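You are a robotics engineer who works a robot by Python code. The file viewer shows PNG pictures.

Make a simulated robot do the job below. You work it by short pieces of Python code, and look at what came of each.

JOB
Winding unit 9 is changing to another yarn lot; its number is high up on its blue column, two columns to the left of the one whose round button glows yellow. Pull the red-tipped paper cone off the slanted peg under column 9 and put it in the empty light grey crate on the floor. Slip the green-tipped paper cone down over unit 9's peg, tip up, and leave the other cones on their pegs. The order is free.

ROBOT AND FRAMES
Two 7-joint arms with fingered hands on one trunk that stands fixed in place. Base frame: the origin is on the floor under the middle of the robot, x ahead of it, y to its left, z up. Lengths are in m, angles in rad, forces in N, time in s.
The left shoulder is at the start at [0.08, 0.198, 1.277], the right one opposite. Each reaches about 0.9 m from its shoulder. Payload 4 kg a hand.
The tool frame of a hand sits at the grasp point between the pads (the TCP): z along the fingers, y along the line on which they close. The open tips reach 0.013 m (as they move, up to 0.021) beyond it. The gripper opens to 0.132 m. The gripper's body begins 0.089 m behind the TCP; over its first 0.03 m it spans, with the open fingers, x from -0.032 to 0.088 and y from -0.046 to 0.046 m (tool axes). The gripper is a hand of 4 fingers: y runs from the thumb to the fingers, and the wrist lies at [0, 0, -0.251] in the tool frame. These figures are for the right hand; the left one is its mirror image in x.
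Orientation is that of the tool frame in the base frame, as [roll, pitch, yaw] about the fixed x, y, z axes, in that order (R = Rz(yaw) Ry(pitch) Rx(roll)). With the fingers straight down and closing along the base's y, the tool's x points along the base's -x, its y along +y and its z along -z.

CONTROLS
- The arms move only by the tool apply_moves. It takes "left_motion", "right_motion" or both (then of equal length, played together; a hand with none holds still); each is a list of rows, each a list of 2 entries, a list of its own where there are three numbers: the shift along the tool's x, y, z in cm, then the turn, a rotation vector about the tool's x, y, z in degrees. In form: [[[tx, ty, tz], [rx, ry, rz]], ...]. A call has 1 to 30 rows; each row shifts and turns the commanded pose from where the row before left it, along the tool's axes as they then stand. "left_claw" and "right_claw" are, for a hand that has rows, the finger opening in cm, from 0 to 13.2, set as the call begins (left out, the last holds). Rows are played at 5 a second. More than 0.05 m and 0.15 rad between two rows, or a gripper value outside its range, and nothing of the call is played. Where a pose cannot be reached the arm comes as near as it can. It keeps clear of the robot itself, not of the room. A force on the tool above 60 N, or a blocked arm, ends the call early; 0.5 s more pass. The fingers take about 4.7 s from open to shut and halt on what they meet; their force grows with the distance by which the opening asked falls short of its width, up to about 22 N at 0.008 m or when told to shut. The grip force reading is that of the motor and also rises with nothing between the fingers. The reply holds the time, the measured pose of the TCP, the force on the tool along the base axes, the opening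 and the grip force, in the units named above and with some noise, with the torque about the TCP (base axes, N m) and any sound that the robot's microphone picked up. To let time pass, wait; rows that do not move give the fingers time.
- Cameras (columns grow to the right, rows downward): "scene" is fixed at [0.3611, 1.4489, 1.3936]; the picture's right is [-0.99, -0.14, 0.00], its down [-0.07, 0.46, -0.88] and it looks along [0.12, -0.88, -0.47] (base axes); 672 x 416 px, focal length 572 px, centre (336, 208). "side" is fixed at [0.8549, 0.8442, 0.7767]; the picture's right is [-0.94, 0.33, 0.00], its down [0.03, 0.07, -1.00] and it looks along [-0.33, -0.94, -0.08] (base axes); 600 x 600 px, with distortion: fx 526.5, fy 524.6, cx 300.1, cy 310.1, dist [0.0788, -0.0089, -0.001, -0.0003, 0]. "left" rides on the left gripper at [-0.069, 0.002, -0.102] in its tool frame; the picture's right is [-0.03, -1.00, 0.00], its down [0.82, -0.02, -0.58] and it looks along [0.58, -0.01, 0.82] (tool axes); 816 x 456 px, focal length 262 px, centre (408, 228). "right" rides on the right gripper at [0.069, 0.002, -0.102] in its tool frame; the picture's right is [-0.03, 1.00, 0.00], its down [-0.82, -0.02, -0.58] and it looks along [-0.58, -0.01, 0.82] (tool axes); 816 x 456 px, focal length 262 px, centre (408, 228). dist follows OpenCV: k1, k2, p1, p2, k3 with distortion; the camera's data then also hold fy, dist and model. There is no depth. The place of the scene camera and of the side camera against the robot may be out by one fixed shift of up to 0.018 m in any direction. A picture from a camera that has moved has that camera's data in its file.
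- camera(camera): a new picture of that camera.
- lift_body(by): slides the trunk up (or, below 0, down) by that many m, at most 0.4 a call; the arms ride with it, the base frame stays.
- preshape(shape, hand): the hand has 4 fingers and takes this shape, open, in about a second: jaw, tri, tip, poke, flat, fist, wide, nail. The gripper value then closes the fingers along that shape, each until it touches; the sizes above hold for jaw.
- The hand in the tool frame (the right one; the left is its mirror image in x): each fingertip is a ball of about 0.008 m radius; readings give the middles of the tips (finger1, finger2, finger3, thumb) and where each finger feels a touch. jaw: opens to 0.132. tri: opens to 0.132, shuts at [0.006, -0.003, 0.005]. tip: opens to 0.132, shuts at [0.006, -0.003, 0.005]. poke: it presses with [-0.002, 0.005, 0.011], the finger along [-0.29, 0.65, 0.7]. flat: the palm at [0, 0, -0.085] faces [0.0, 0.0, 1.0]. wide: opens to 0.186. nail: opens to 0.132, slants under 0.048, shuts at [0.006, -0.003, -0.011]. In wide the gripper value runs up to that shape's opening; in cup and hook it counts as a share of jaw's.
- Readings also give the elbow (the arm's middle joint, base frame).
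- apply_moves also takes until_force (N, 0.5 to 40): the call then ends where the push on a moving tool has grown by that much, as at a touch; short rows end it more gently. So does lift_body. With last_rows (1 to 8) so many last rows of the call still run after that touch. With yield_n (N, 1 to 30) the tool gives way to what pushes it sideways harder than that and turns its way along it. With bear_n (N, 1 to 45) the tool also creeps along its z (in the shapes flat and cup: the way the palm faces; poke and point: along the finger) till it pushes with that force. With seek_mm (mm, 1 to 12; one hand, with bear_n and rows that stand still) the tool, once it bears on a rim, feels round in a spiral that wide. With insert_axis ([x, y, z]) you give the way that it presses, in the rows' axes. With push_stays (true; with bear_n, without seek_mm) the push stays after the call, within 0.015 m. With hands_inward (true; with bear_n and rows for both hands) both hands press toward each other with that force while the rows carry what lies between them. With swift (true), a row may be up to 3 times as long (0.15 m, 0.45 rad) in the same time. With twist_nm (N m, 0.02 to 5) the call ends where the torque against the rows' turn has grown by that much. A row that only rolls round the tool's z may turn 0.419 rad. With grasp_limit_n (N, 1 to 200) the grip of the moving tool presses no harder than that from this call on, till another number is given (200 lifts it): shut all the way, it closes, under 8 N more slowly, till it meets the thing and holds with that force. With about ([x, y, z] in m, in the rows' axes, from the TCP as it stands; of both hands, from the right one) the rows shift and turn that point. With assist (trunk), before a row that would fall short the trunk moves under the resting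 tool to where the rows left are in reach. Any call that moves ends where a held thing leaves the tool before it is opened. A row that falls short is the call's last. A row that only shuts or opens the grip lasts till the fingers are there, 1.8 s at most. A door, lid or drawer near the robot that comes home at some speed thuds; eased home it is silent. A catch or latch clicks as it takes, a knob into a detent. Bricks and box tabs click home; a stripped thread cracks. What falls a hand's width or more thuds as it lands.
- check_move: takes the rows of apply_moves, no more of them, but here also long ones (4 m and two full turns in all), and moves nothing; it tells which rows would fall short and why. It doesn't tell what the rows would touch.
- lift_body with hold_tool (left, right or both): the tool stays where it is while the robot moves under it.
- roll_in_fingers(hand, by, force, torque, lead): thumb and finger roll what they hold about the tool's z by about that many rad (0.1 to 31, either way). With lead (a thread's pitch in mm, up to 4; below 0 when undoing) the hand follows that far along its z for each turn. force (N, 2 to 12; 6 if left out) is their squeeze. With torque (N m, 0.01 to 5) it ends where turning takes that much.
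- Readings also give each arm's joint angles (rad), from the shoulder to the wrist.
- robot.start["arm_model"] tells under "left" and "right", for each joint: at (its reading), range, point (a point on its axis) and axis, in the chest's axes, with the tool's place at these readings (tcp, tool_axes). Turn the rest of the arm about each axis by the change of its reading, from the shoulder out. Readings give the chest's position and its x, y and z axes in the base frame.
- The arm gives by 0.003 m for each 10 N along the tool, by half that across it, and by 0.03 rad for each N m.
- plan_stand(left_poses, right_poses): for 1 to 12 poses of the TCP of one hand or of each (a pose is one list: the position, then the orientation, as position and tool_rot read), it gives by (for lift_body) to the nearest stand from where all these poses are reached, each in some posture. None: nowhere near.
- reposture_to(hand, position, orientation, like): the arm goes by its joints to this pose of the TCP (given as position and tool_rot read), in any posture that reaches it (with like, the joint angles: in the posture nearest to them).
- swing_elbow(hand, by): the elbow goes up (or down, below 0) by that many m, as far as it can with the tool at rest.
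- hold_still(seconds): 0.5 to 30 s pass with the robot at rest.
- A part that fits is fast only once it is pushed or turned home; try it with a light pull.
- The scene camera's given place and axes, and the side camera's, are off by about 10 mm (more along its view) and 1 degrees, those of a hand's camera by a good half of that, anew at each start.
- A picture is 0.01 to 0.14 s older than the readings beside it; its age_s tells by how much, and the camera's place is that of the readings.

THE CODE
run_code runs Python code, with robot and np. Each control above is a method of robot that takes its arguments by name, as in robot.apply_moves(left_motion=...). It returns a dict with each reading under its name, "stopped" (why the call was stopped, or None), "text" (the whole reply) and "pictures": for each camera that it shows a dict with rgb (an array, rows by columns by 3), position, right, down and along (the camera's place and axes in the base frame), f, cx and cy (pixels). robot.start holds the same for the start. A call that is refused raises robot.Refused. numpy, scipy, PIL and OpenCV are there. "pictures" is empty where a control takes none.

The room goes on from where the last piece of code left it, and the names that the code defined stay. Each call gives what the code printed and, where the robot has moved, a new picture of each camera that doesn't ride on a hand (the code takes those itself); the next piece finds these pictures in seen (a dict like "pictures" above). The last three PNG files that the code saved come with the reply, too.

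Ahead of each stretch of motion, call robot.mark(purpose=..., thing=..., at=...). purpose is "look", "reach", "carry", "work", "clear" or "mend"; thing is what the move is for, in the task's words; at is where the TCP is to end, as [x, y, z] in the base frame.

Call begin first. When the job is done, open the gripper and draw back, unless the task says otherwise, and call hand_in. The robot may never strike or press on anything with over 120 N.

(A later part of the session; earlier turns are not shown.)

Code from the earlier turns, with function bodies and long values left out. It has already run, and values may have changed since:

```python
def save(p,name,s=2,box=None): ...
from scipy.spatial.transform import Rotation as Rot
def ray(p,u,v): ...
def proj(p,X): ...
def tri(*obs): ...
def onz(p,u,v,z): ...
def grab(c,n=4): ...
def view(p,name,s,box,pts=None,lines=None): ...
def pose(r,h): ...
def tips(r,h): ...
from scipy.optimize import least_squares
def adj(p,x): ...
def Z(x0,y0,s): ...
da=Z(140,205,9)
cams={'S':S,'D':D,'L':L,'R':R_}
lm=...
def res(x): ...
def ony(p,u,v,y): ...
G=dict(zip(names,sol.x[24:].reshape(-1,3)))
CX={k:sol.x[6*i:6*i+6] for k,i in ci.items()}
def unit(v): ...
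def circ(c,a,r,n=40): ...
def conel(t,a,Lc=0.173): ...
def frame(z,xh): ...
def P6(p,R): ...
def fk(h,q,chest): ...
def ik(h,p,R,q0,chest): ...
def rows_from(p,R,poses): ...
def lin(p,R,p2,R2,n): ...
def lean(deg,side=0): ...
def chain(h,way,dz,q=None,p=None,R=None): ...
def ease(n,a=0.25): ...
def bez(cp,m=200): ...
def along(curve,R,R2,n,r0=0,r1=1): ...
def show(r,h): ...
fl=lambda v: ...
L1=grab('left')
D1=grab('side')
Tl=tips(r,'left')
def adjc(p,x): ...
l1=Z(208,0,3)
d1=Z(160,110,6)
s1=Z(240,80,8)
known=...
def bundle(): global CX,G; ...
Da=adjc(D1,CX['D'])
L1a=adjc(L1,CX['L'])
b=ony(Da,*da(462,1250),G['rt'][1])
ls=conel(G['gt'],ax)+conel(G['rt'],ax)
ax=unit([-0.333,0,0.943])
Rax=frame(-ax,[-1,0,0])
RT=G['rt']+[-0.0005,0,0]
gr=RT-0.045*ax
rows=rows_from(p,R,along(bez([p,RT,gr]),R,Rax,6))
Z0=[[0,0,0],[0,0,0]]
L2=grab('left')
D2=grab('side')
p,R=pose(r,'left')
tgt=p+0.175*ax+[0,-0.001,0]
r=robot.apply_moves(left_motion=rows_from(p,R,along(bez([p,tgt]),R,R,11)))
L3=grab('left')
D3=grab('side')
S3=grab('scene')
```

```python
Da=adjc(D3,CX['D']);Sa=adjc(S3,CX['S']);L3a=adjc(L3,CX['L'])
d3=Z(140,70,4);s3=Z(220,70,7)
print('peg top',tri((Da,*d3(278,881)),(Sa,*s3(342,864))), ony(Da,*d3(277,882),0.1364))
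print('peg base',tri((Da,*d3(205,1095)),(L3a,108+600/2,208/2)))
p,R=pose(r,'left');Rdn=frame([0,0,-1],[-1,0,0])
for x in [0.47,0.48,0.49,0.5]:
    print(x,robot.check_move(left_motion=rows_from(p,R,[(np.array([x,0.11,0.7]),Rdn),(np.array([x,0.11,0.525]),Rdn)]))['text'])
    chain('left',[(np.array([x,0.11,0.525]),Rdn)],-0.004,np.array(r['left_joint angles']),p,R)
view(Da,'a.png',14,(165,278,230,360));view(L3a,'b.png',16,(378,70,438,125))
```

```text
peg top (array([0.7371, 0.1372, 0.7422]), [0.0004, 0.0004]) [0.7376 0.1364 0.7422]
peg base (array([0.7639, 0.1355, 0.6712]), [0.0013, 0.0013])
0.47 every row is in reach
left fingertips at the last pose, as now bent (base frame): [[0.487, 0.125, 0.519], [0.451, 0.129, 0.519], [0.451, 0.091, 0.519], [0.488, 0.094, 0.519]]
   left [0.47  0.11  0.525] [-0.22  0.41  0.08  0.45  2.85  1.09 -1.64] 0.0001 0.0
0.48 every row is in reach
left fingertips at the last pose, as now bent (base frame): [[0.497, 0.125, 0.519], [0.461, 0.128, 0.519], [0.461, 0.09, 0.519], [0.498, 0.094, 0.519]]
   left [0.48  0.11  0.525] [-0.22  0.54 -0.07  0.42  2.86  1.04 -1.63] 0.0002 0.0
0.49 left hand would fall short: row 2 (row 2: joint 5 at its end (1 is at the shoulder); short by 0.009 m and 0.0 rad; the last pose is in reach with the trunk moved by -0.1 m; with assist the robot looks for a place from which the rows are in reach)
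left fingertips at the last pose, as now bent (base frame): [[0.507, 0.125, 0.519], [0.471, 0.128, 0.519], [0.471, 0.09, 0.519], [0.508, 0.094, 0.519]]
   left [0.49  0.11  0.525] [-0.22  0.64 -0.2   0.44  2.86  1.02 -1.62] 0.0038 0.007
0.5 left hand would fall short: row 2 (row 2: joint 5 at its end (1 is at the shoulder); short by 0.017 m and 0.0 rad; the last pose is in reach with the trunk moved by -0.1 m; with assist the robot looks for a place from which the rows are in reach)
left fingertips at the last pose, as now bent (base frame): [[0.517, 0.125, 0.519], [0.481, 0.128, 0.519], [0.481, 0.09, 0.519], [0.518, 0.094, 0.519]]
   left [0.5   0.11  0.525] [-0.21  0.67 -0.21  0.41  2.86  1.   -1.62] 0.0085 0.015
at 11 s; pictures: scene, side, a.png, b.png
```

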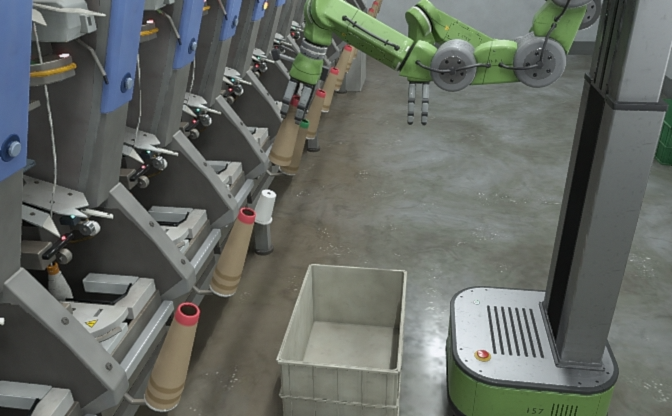

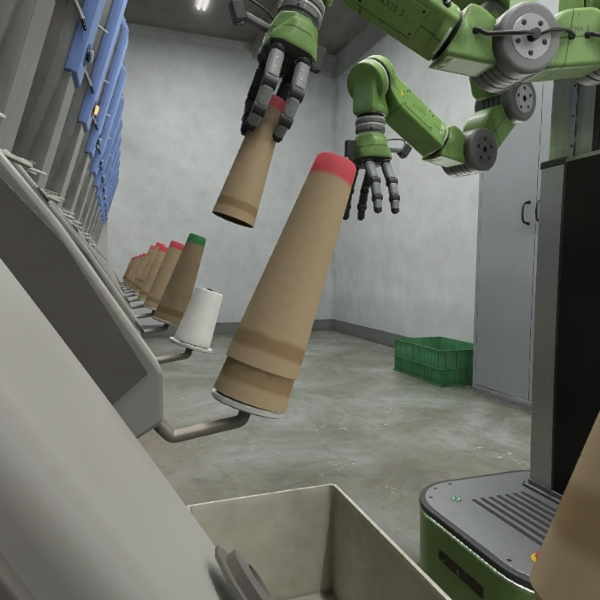

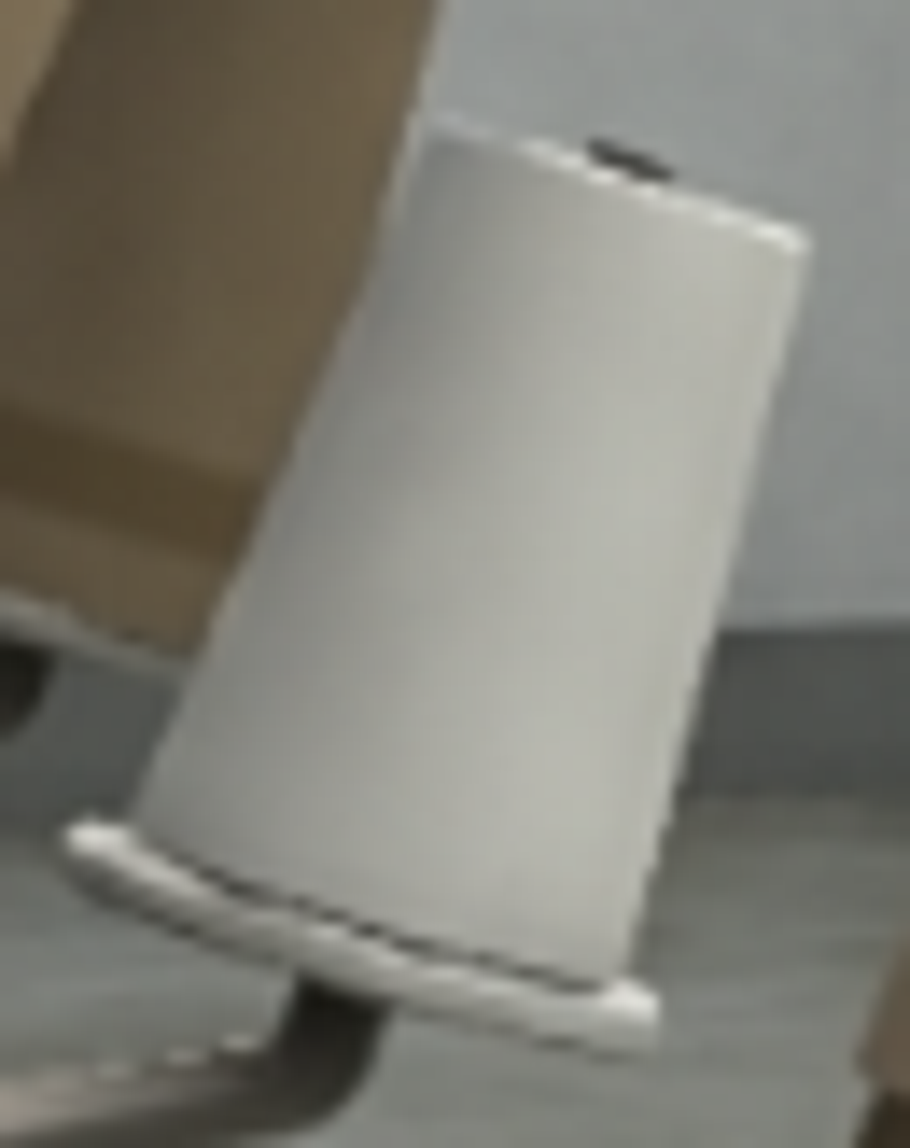

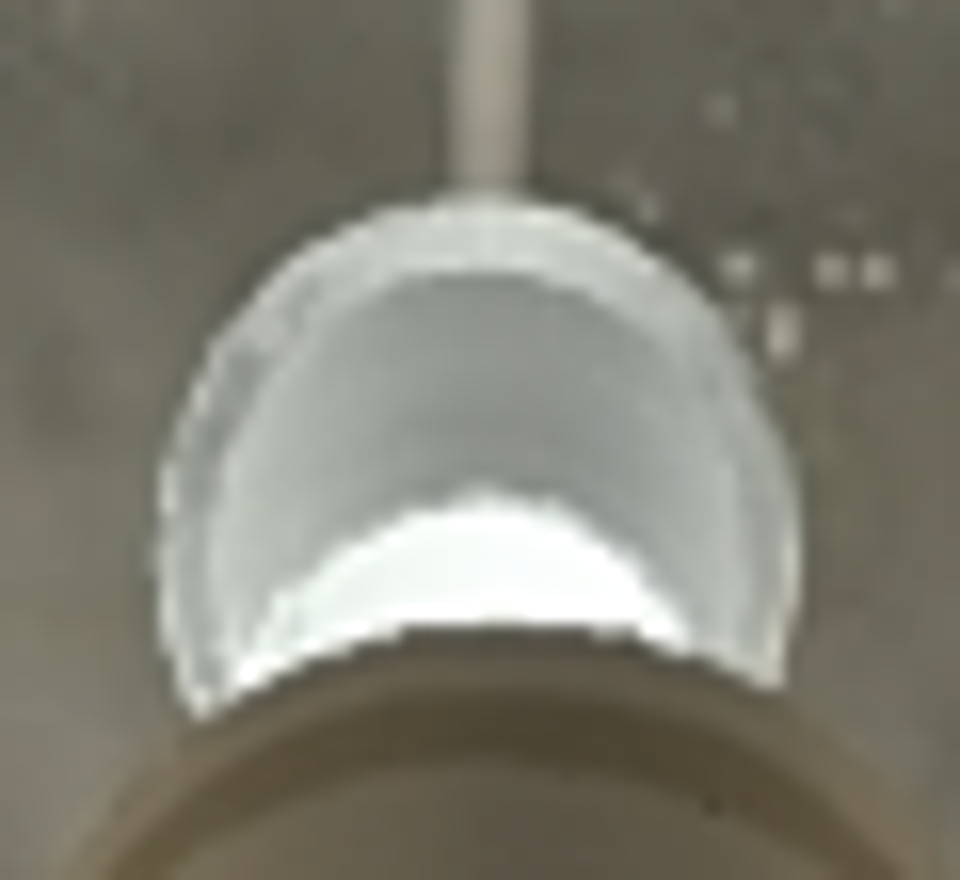

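```python
PEGT=np.array([0.7373,0.1366,0.7422]);PEGB=np.array([0.7632,0.1362,0.6712])
p,R=pose(r,'left');tgt=np.array([0.50,0.10,0.60])
rows=rows_from(p,R,along(bez([p,[0.52,0.115,0.955],[0.50,0.10,0.82],tgt]),R,Rdn,15,0,0.7))
print(robot.check_move(left_motion=rows)['text'])
robot.mark(purpose='carry',thing='red-tipped paper cone into the light grey crate',at=[0.50,0.10,0.137])
r=robot.apply_moves(left_motion=rows);show(r,'left')
if r['stopped'] is None and r['left_gripper_width']>0.012:
    r=robot.lift_body(by=-0.4);print(r['text'])
L4=grab('left');R4=grab('right')
view(L4,'c.png',2,(108,0,708,456));view(R4,'b.png',2,(0,0,816,456))
```

```text
every row is in reach
left fingertips at the last pose, as now bent (base frame): [[0.517, 0.116, 0.594], [0.481, 0.119, 0.594], [0.481, 0.081, 0.594], [0.518, 0.085, 0.594]]
stopped None
time: 14.1
left_position: [0.4976, 0.0973, 0.5986]
left_tool_rot: [-3.139, -0.004, 3.141]
left_contact_force: [-1.0, 0.0, -0.1]
left_torque: [0.02, 0.01, -0.02]
left_gripper_width: 0.0172
left_gripper_force: 12.0
left_shape: jaw
left_fingertips: [[-0.0172, 0.0167, 0.0049], [0.0183, 0.0208, 0.0045], [0.0181, -0.0176, 0.0047], [-0.019, -0.0137, 0.005]]
left_touch: [[-0.0141, 0.0134, 0.0051], [0.014, 0.0161, 0.0044], [0.0143, -0.0138, 0.0056], [-0.0147, -0.0111, 0.0051]]
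left_joint angles: [-0.232, 0.187, 0.379, 0.665, 2.724, 1.461, -1.763]
left_elbow: [0.2278, 0.1649, 0.9854]
left joints allow a turn about the tool's z of: [1.222, -4.712]
trunk travel left (down, up): [-0.687, 0.153]
chest position: [0.0028, 0.0009, 1.2743]
chest axes: [[1.0, 0.0, -0.0017], [0.0, 1.0, 0.0002], [0.0017, -0.0002, 1.0]]
time: 19.3
left_position: [0.4977, 0.0971, 0.2001]
left_tool_rot: [-3.139, -0.002, 3.139]
left_contact_force: [0.0, -0.8, -0.2]
left_torque: [-0.01, 0.01, -0.03]
left_gripper_width: 0.0171
left_gripper_force: 12.4
left_shape: jaw
left_fingertips: [[-0.0179, 0.0162, 0.0054], [0.018, 0.0188, 0.0055], [0.0181, -0.0176, 0.0047], [-0.019, -0.0137, 0.005]]
left_touch: [[-0.0133, 0.0132, 0.0065], [0.0153, 0.0167, 0.0055], [0.0147, -0.0144, 0.0056], [-0.0144, -0.011, 0.0052]]
left_joint angles: [-0.232, 0.22, 0.305, 0.702, 2.726, 1.454, -1.761]
left_elbow: [0.2274, 0.1635, 0.5865]
right_position: [0.3648, -0.1322, 0.4857]
right_tool_rot: [3.139, -0.001, -3.141]
right_contact_force: [0.2, 0.5, 0.0]
right_torque: [0.01, 0.03, 0.01]
right_gripper_width: 0.1319
right_gripper_force: 0.1
right_shape: jaw
right_fingertips: [[0.0182, 0.0736, 0.0044], [-0.0183, 0.0742, 0.0054], [-0.0183, -0.0736, 0.0048], [0.0185, -0.0747, 0.0048]]
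right_joint angles: [-0.227, -0.742, 1.286, 1.503, 1.897, 2.806, 0.555]
right_elbow: [0.0828, -0.1993, 0.6309]
trunk travel left (down, up): [-0.287, 0.553]
chest position: [0.0009, 0.0013, 0.8789]
chest axes: [[1.0, 0.0, -0.0017], [0.0, 1.0, 0.0002], [0.0017, -0.0002, 1.0]]
at 19 s; pictures: scene, side, c.png, b.png
```

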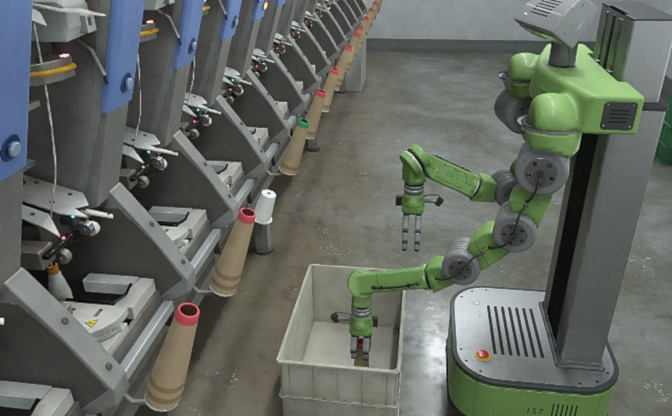

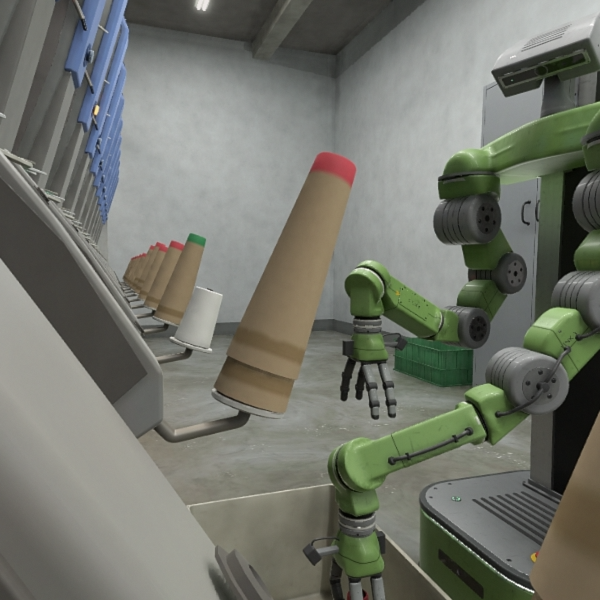

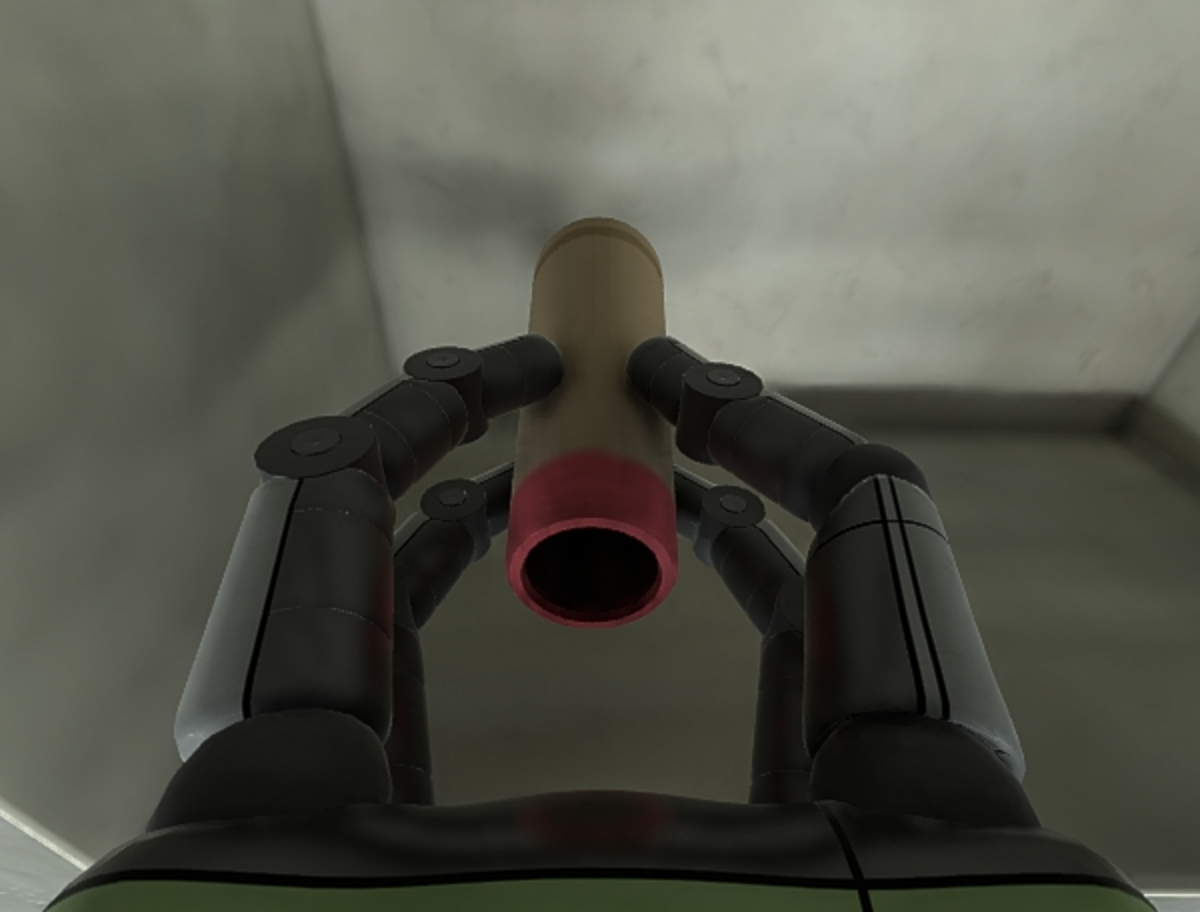

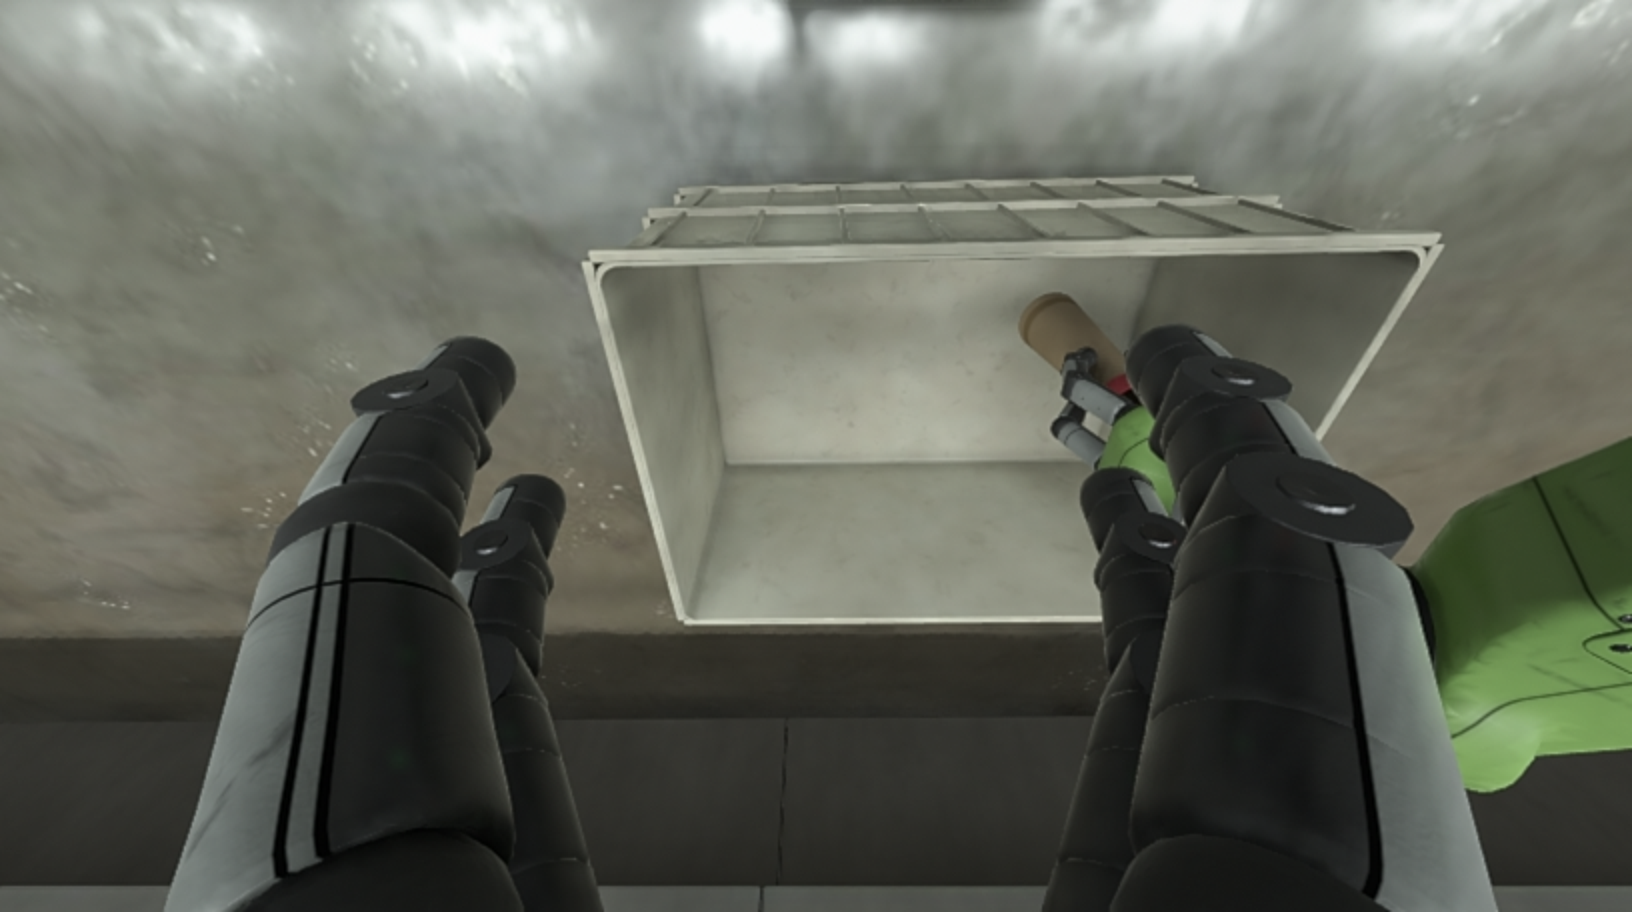

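```python
r=robot.lift_body(by=-0.075,until_force=2.5);show(r,'left')
L5=grab('left');R5=grab('right')
view(L5,'c.png',2,(208,0,608,400));view(R5,'b.png',4,(440,100,700,300))
```

```text
stopped the force on the tool changed by as much as was asked; the commanded pose is now the measured one
time: 23.9
left_position: [0.4989, 0.098, 0.1324]
left_tool_rot: [-3.139, -0.002, 3.141]
left_contact_force: [-0.3, -0.4, 0.1]
left_torque: [-0.02, -0.03, 0.01]
left_gripper_width: 0.0171
left_gripper_force: 12.7
left_shape: jaw
left_fingertips: [[-0.0179, 0.0162, 0.0054], [0.018, 0.0188, 0.0055], [0.0181, -0.0176, 0.0047], [-0.019, -0.0137, 0.005]]
left_touch: [[-0.0144, 0.0131, 0.0062], [0.015, 0.0161, 0.0049], [0.0159, -0.015, 0.0064], [-0.0147, -0.0112, 0.0047]]
left_joint angles: [-0.232, 0.229, 0.29, 0.714, 2.724, 1.461, -1.765]
left_elbow: [0.23, 0.1617, 0.5237]
trunk travel left (down, up): [-0.222, 0.618]
chest position: [0.0011, 0.0005, 0.8124]
chest axes: [[1.0, 0.0, -0.0017], [0.0, 1.0, 0.0002], [0.0017, -0.0002, 1.0]]
stopped: the force on the tool changed by as much as was asked; the commanded pose is now the measured one
at 24 s; pictures: scene, side, c.png, b.png
```

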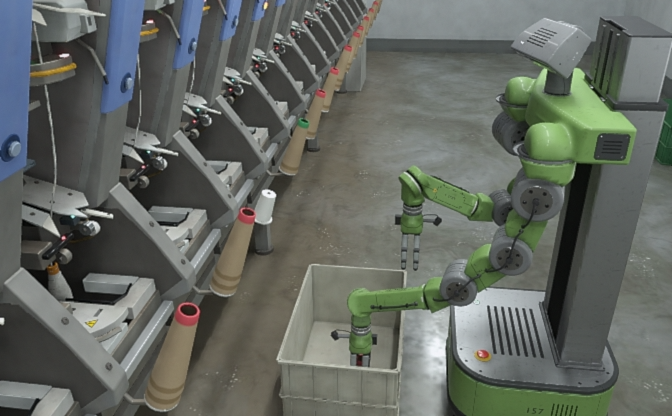

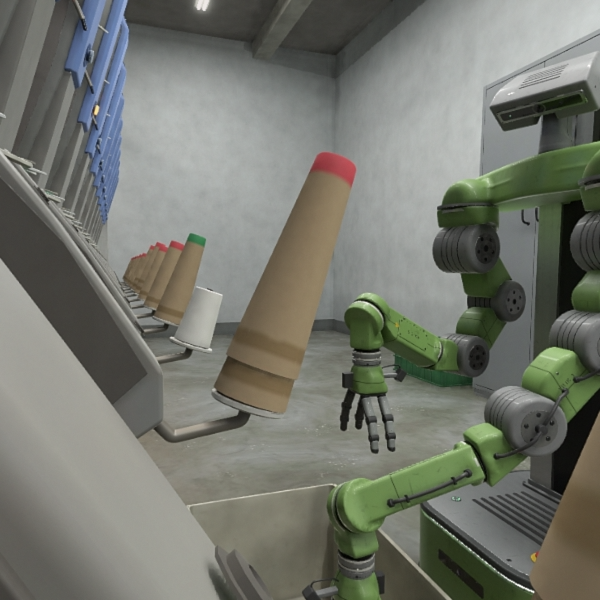

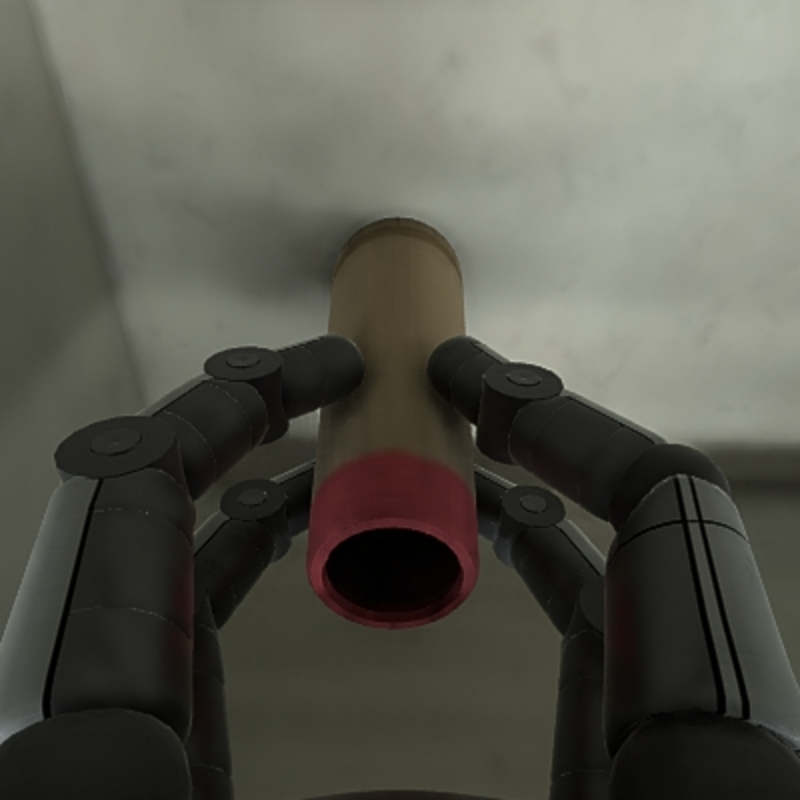

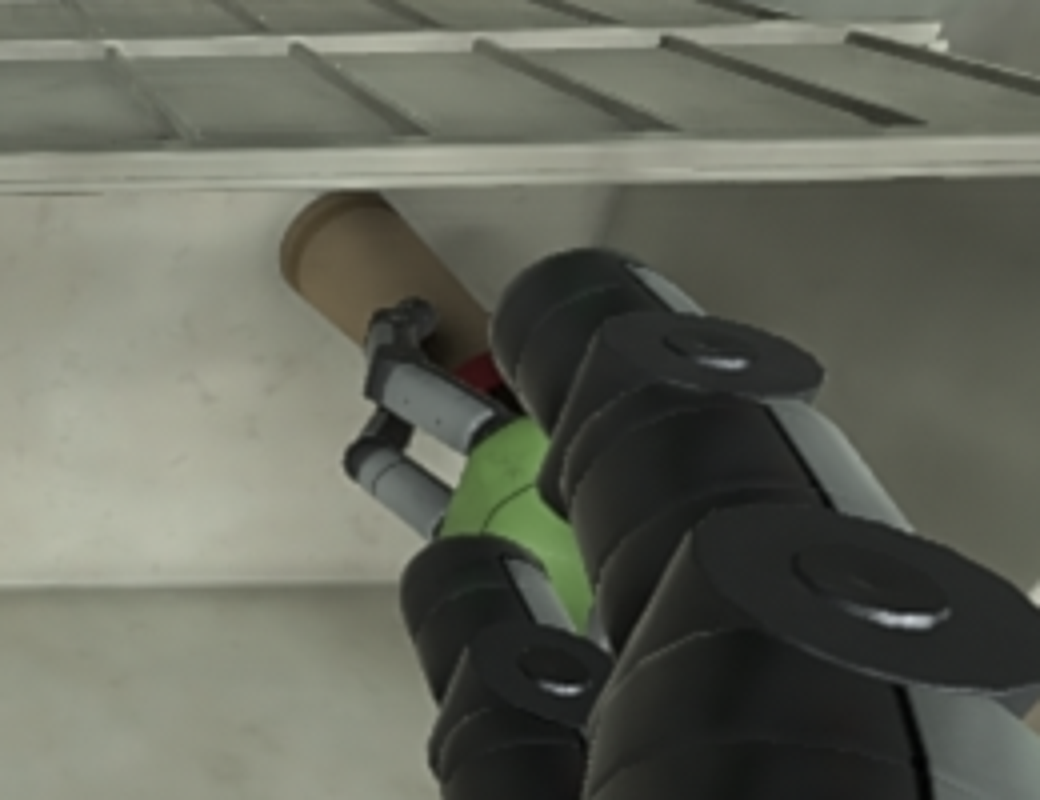

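```python
robot.mark(purpose='clear',thing='red-tipped paper cone in the crate',at=[0.499,0.098,0.432])
r=robot.apply_moves(left_motion=[Z0],left_claw=7.0);print(r['stopped'],r['left_gripper_width'],r.get('left_touch'))
if r['left_gripper_width']>0.05:
    r=robot.lift_body(by=0.30);print(r['text'])
L6=grab('left');R6=grab('right')
view(L6,'c.png',2,(108,0,708,400));view(R6,'b.png',2,(0,0,816,456))
pr,Rr_=pose(r,'right')
GT=G['gt'].copy();gg=GT-0.045*ax;g9=PEGB+(0.172-0.045)*ax
for ln in [0,5,8,10]:
    Rg=lean(ln);print('lean',ln)
    way=[(gg+0.085*ax,Rg),(gg,Rg),(gg+0.11*ax,Rg),(g9+0.11*ax,Rg),(g9-0.005*ax,Rg)]
    chain('right',way,r['chest position'][2]-1.2774,np.array(r['right_joint angles']),pr,Rr_)
    print(robot.check_move(right_motion=rows_from(pr,Rr_,way))['text'])
```

```text
None 0.0701 None
time: 30.3
left_position: [0.4976, 0.0992, 0.4328]
left_tool_rot: [-3.139, -0.002, 3.141]
left_contact_force: [0.0, 0.2, 0.1]
left_torque: [-0.01, -0.03, -0.03]
left_gripper_width: 0.0701
left_gripper_force: 0.0
left_shape: jaw
left_fingertips: [[-0.0173, 0.0416, 0.0048], [0.018, 0.0433, 0.0068], [0.0182, -0.0428, 0.0057], [-0.0175, -0.0429, 0.0046]]
left_joint angles: [-0.23, 0.225, 0.304, 0.702, 2.726, 1.457, -1.765]
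left_elbow: [0.2285, 0.1628, 0.8229]
right_position: [0.3651, -0.1319, 0.7177]
right_tool_rot: [3.141, -0.001, -3.141]
right_contact_force: [0.7, -0.1, -0.2]
right_torque: [0.0, 0.0, -0.01]
right_gripper_width: 0.1319
right_gripper_force: 0.1
right_shape: jaw
right_fingertips: [[0.0182, 0.0736, 0.0044], [-0.0183, 0.0742, 0.0054], [-0.0183, -0.0736, 0.0048], [0.0185, -0.0747, 0.0048]]
right_joint angles: [-0.23, -0.744, 1.29, 1.497, 1.909, 2.794, 0.567]
right_elbow: [0.088, -0.1969, 0.8653]
trunk travel left (down, up): [-0.522, 0.318]
chest position: [0.0017, 0.0004, 1.1118]
chest axes: [[1.0, 0.0, -0.0017], [0.0, 1.0, 0.0002], [0.0017, -0.0002, 1.0]]
lean 0
   right [ 0.689 -0.184  0.87 ] [-0.02  0.53  0.78  0.88  2.26  2.35  0.71] 0.0 0.0
   right [ 0.717 -0.184  0.79 ] [-0.02  0.59  0.54  0.87  2.45  2.04  0.91] 0.0 0.0
   right [ 0.681 -0.184  0.894] [-0.02  0.52  0.87  0.85  2.2   2.43  0.66] 0.0 0.0
   right [0.684 0.136 0.895] [-0.57  1.12  0.29  0.56  2.26  2.07  1.39] 0.0 0.0
   right [0.723 0.136 0.786] [-0.54  1.43 -0.21  0.33  2.53  1.48  1.71] 0.0061 0.015
right hand would fall short: row 5 (row 5: the arm is stretched; short by 0.023 m and 0.0 rad; no clear posture reaches the last pose from here; it does with the tool turned by [0.349, -0.367, 0.122] rad about the base axes; with assist the robot looks for a place from which the rows are in reach)
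right fingertips at the last pose, as now bent (base frame): [[0.707, 0.211, 0.778], [0.741, 0.211, 0.79], [0.741, 0.063, 0.79], [0.707, 0.063, 0.778]]
lean 5
   right [ 0.689 -0.184  0.87 ] [-0.02  0.44  0.8   0.99  2.31  2.27  0.77] 0.0 0.0
   right [ 0.717 -0.184  0.79 ] [-0.02  0.49  0.58  0.96  2.49  1.96  0.95] 0.0 0.0
   right [ 0.681 -0.184  0.894] [-0.02  0.43  0.88  0.97  2.25  2.35  0.71] 0.0 0.0
   right [0.684 0.136 0.895] [-0.59  0.98  0.39  0.66  2.22  2.05  1.41] 0.0 0.0
   right [0.723 0.136 0.786] [-0.55  1.2   0.    0.46  2.46  1.55  1.69] 0.0 0.0
every row is in reach
right fingertips at the last pose, as now bent (base frame): [[0.708, 0.211, 0.777], [0.741, 0.211, 0.792], [0.741, 0.063, 0.792], [0.708, 0.063, 0.777]]
lean 8
   right [ 0.689 -0.184  0.87 ] [-0.02  0.39  0.8   1.06  2.34  2.22  0.8 ] 0.0 0.0
   right [ 0.717 -0.184  0.79 ] [-0.02  0.44  0.59  1.02  2.52  1.91  0.98] 0.0 0.0
   right [ 0.681 -0.184  0.894] [-0.03  0.38  0.88  1.04  2.29  2.3   0.75] 0.0 0.0
   right [0.684 0.136 0.895] [-0.6   0.91  0.44  0.71  2.2   2.02  1.42] 0.0 0.0
   right [0.723 0.136 0.786] [-0.56  1.07  0.1   0.55  2.42  1.57  1.69] 0.0 0.0
every row is in reach
right fingertips at the last pose, as now bent (base frame): [[0.709, 0.211, 0.776], [0.741, 0.211, 0.793], [0.741, 0.063, 0.793], [0.709, 0.063, 0.776]]
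lean 10
   right [ 0.689 -0.184  0.87 ] [-0.03  0.36  0.8   1.1   2.36  2.18  0.83] 0.0 0.0
   right [ 0.717 -0.184  0.79 ] [-0.02  0.41  0.59  1.06  2.53  1.87  0.99] 0.0 0.0
   right [ 0.681 -0.184  0.894] [-0.03  0.35  0.87  1.09  2.31  2.26  0.77] 0.0 0.0
   right [0.684 0.136 0.895] [-0.61  0.87  0.46  0.74  2.19  2.    1.43] 0.0 0.0
   right [0.723 0.136 0.786] [-0.57  1.    0.15  0.59  2.4   1.57  1.69] 0.0 0.0
every row is in reach
right fingertips at the last pose, as now bent (base frame): [[0.709, 0.211, 0.775], [0.741, 0.211, 0.793], [0.741, 0.063, 0.793], [0.709, 0.063, 0.775]]
at 30 s; pictures: scene, side, c.png, b.png
```

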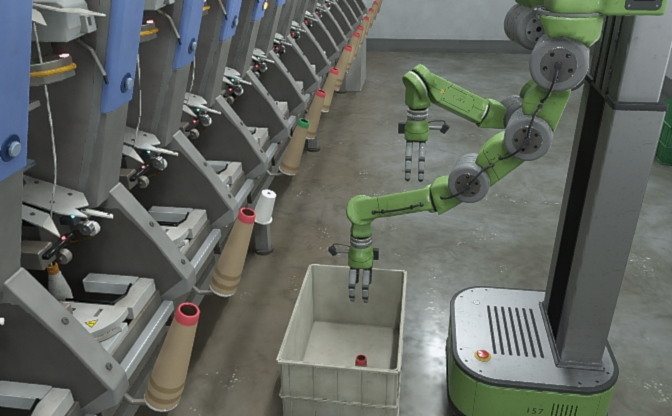

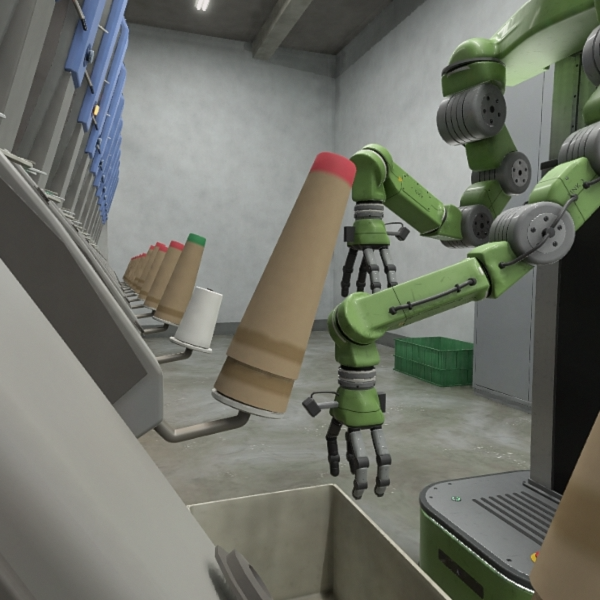

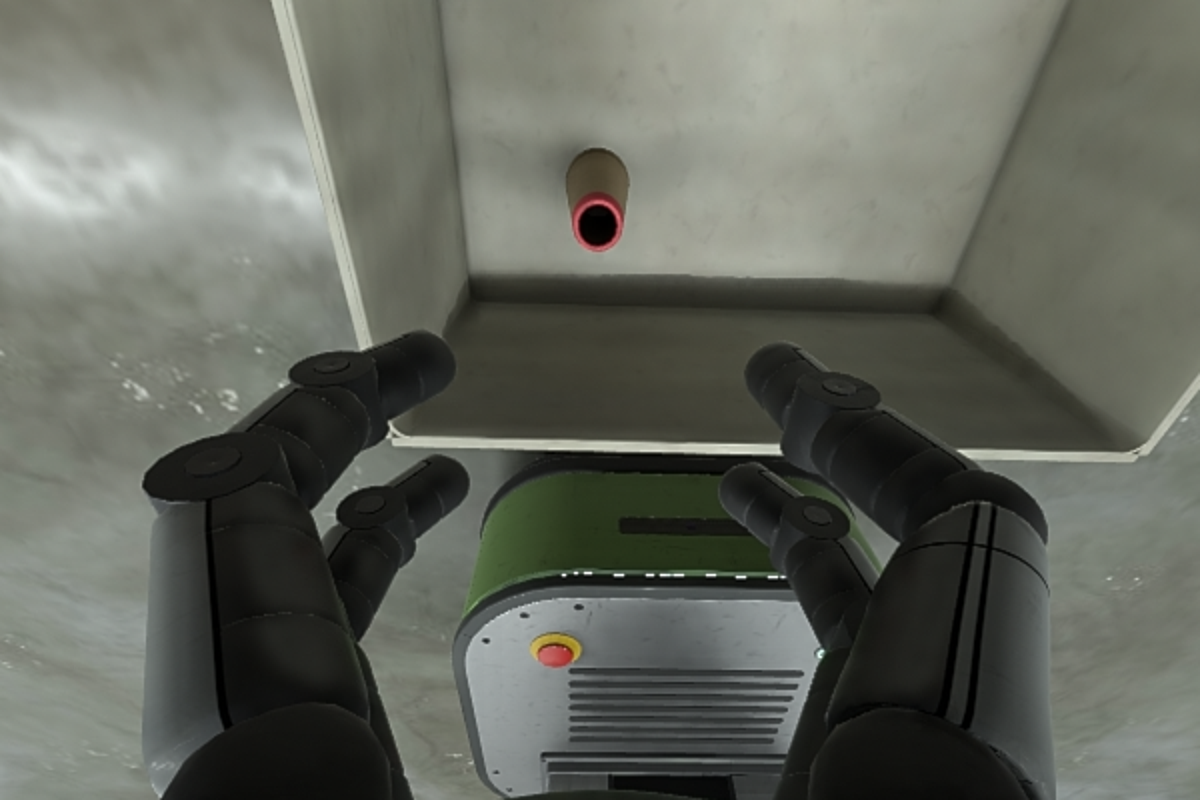

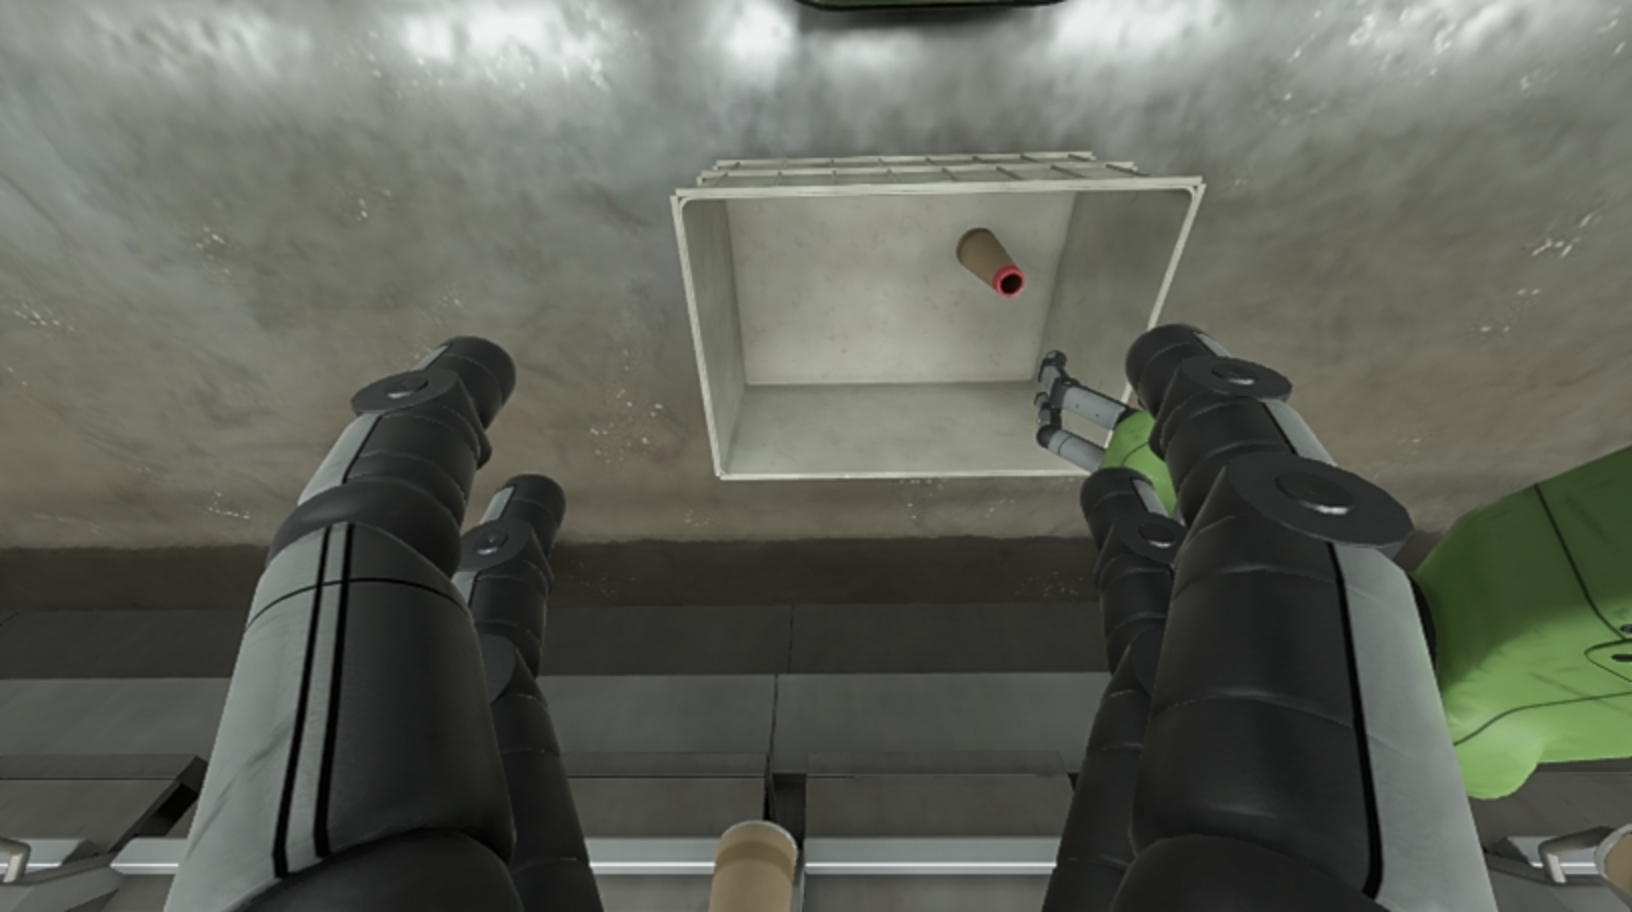

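```python
Rg=lean(9)
gg=GT-0.050*ax-0.005*Rg[:,2]
pre=gg+0.04*ax-0.04*Rg[:,2]
rows=rows_from(pr,Rr_,along(bez([pr,[0.50,-0.16,0.80],pre+[-0.075,0,0.05],pre]),Rr_,Rg,14,0,0.9))
print(robot.check_move(right_motion=rows)['text'],pre)
robot.mark(purpose='reach',thing='green-tipped paper cone',at=fl(gg))
r=robot.apply_moves(right_motion=rows,right_claw=7.5);show(r,'right')
R7=grab('right');D7=grab('side');S7=grab('scene');r7=r
Tr=tips(r,'right');ls=conel(GT,ax)
view(adjc(D7,CX['D']),'a.png',8,(150,170,260,330),pts=Tr,lines=ls);view(adjc(S7,CX['S']),'b.png',10,(270,70,340,185),pts=Tr,lines=ls);view(adjc(R7,CX['R']),'c.png',4,(258,40,558,300),pts=Tr,lines=ls)
```

```text
every row is in reach
right fingertips at the last pose, as now bent (base frame): [[0.67, -0.11, 0.852], [0.702, -0.11, 0.869], [0.702, -0.258, 0.869], [0.67, -0.258, 0.852]] [ 0.6843 -0.1844  0.8624]
stopped None
time: 34.1
right_position: [0.6819, -0.1832, 0.8652]
right_tool_rot: [3.139, 0.497, -3.14]
right_contact_force: [-0.1, -0.1, 0.1]
right_torque: [-0.04, -0.03, 0.0]
right_gripper_width: 0.0752
right_gripper_force: 0.0
right_shape: jaw
right_fingertips: [[0.0178, 0.0451, 0.0055], [-0.0175, 0.0446, 0.006], [-0.0175, -0.0452, 0.0071], [0.018, -0.045, 0.0054]]
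right_joint angles: [-0.028, 0.279, 0.932, 1.019, 2.386, 2.147, 0.848]
right_elbow: [0.2955, -0.1947, 0.9314]
right joints allow a turn about the tool's z of: [2.269, -4.014]
trunk travel left (down, up): [-0.522, 0.318]
chest position: [0.0028, -0.0012, 1.116]
chest axes: [[1.0, 0.0, -0.0028], [0.0, 1.0, 0.0002], [0.0028, -0.0002, 1.0]]
at 34 s; pictures: scene, side, a.png, b.png, c.png
```

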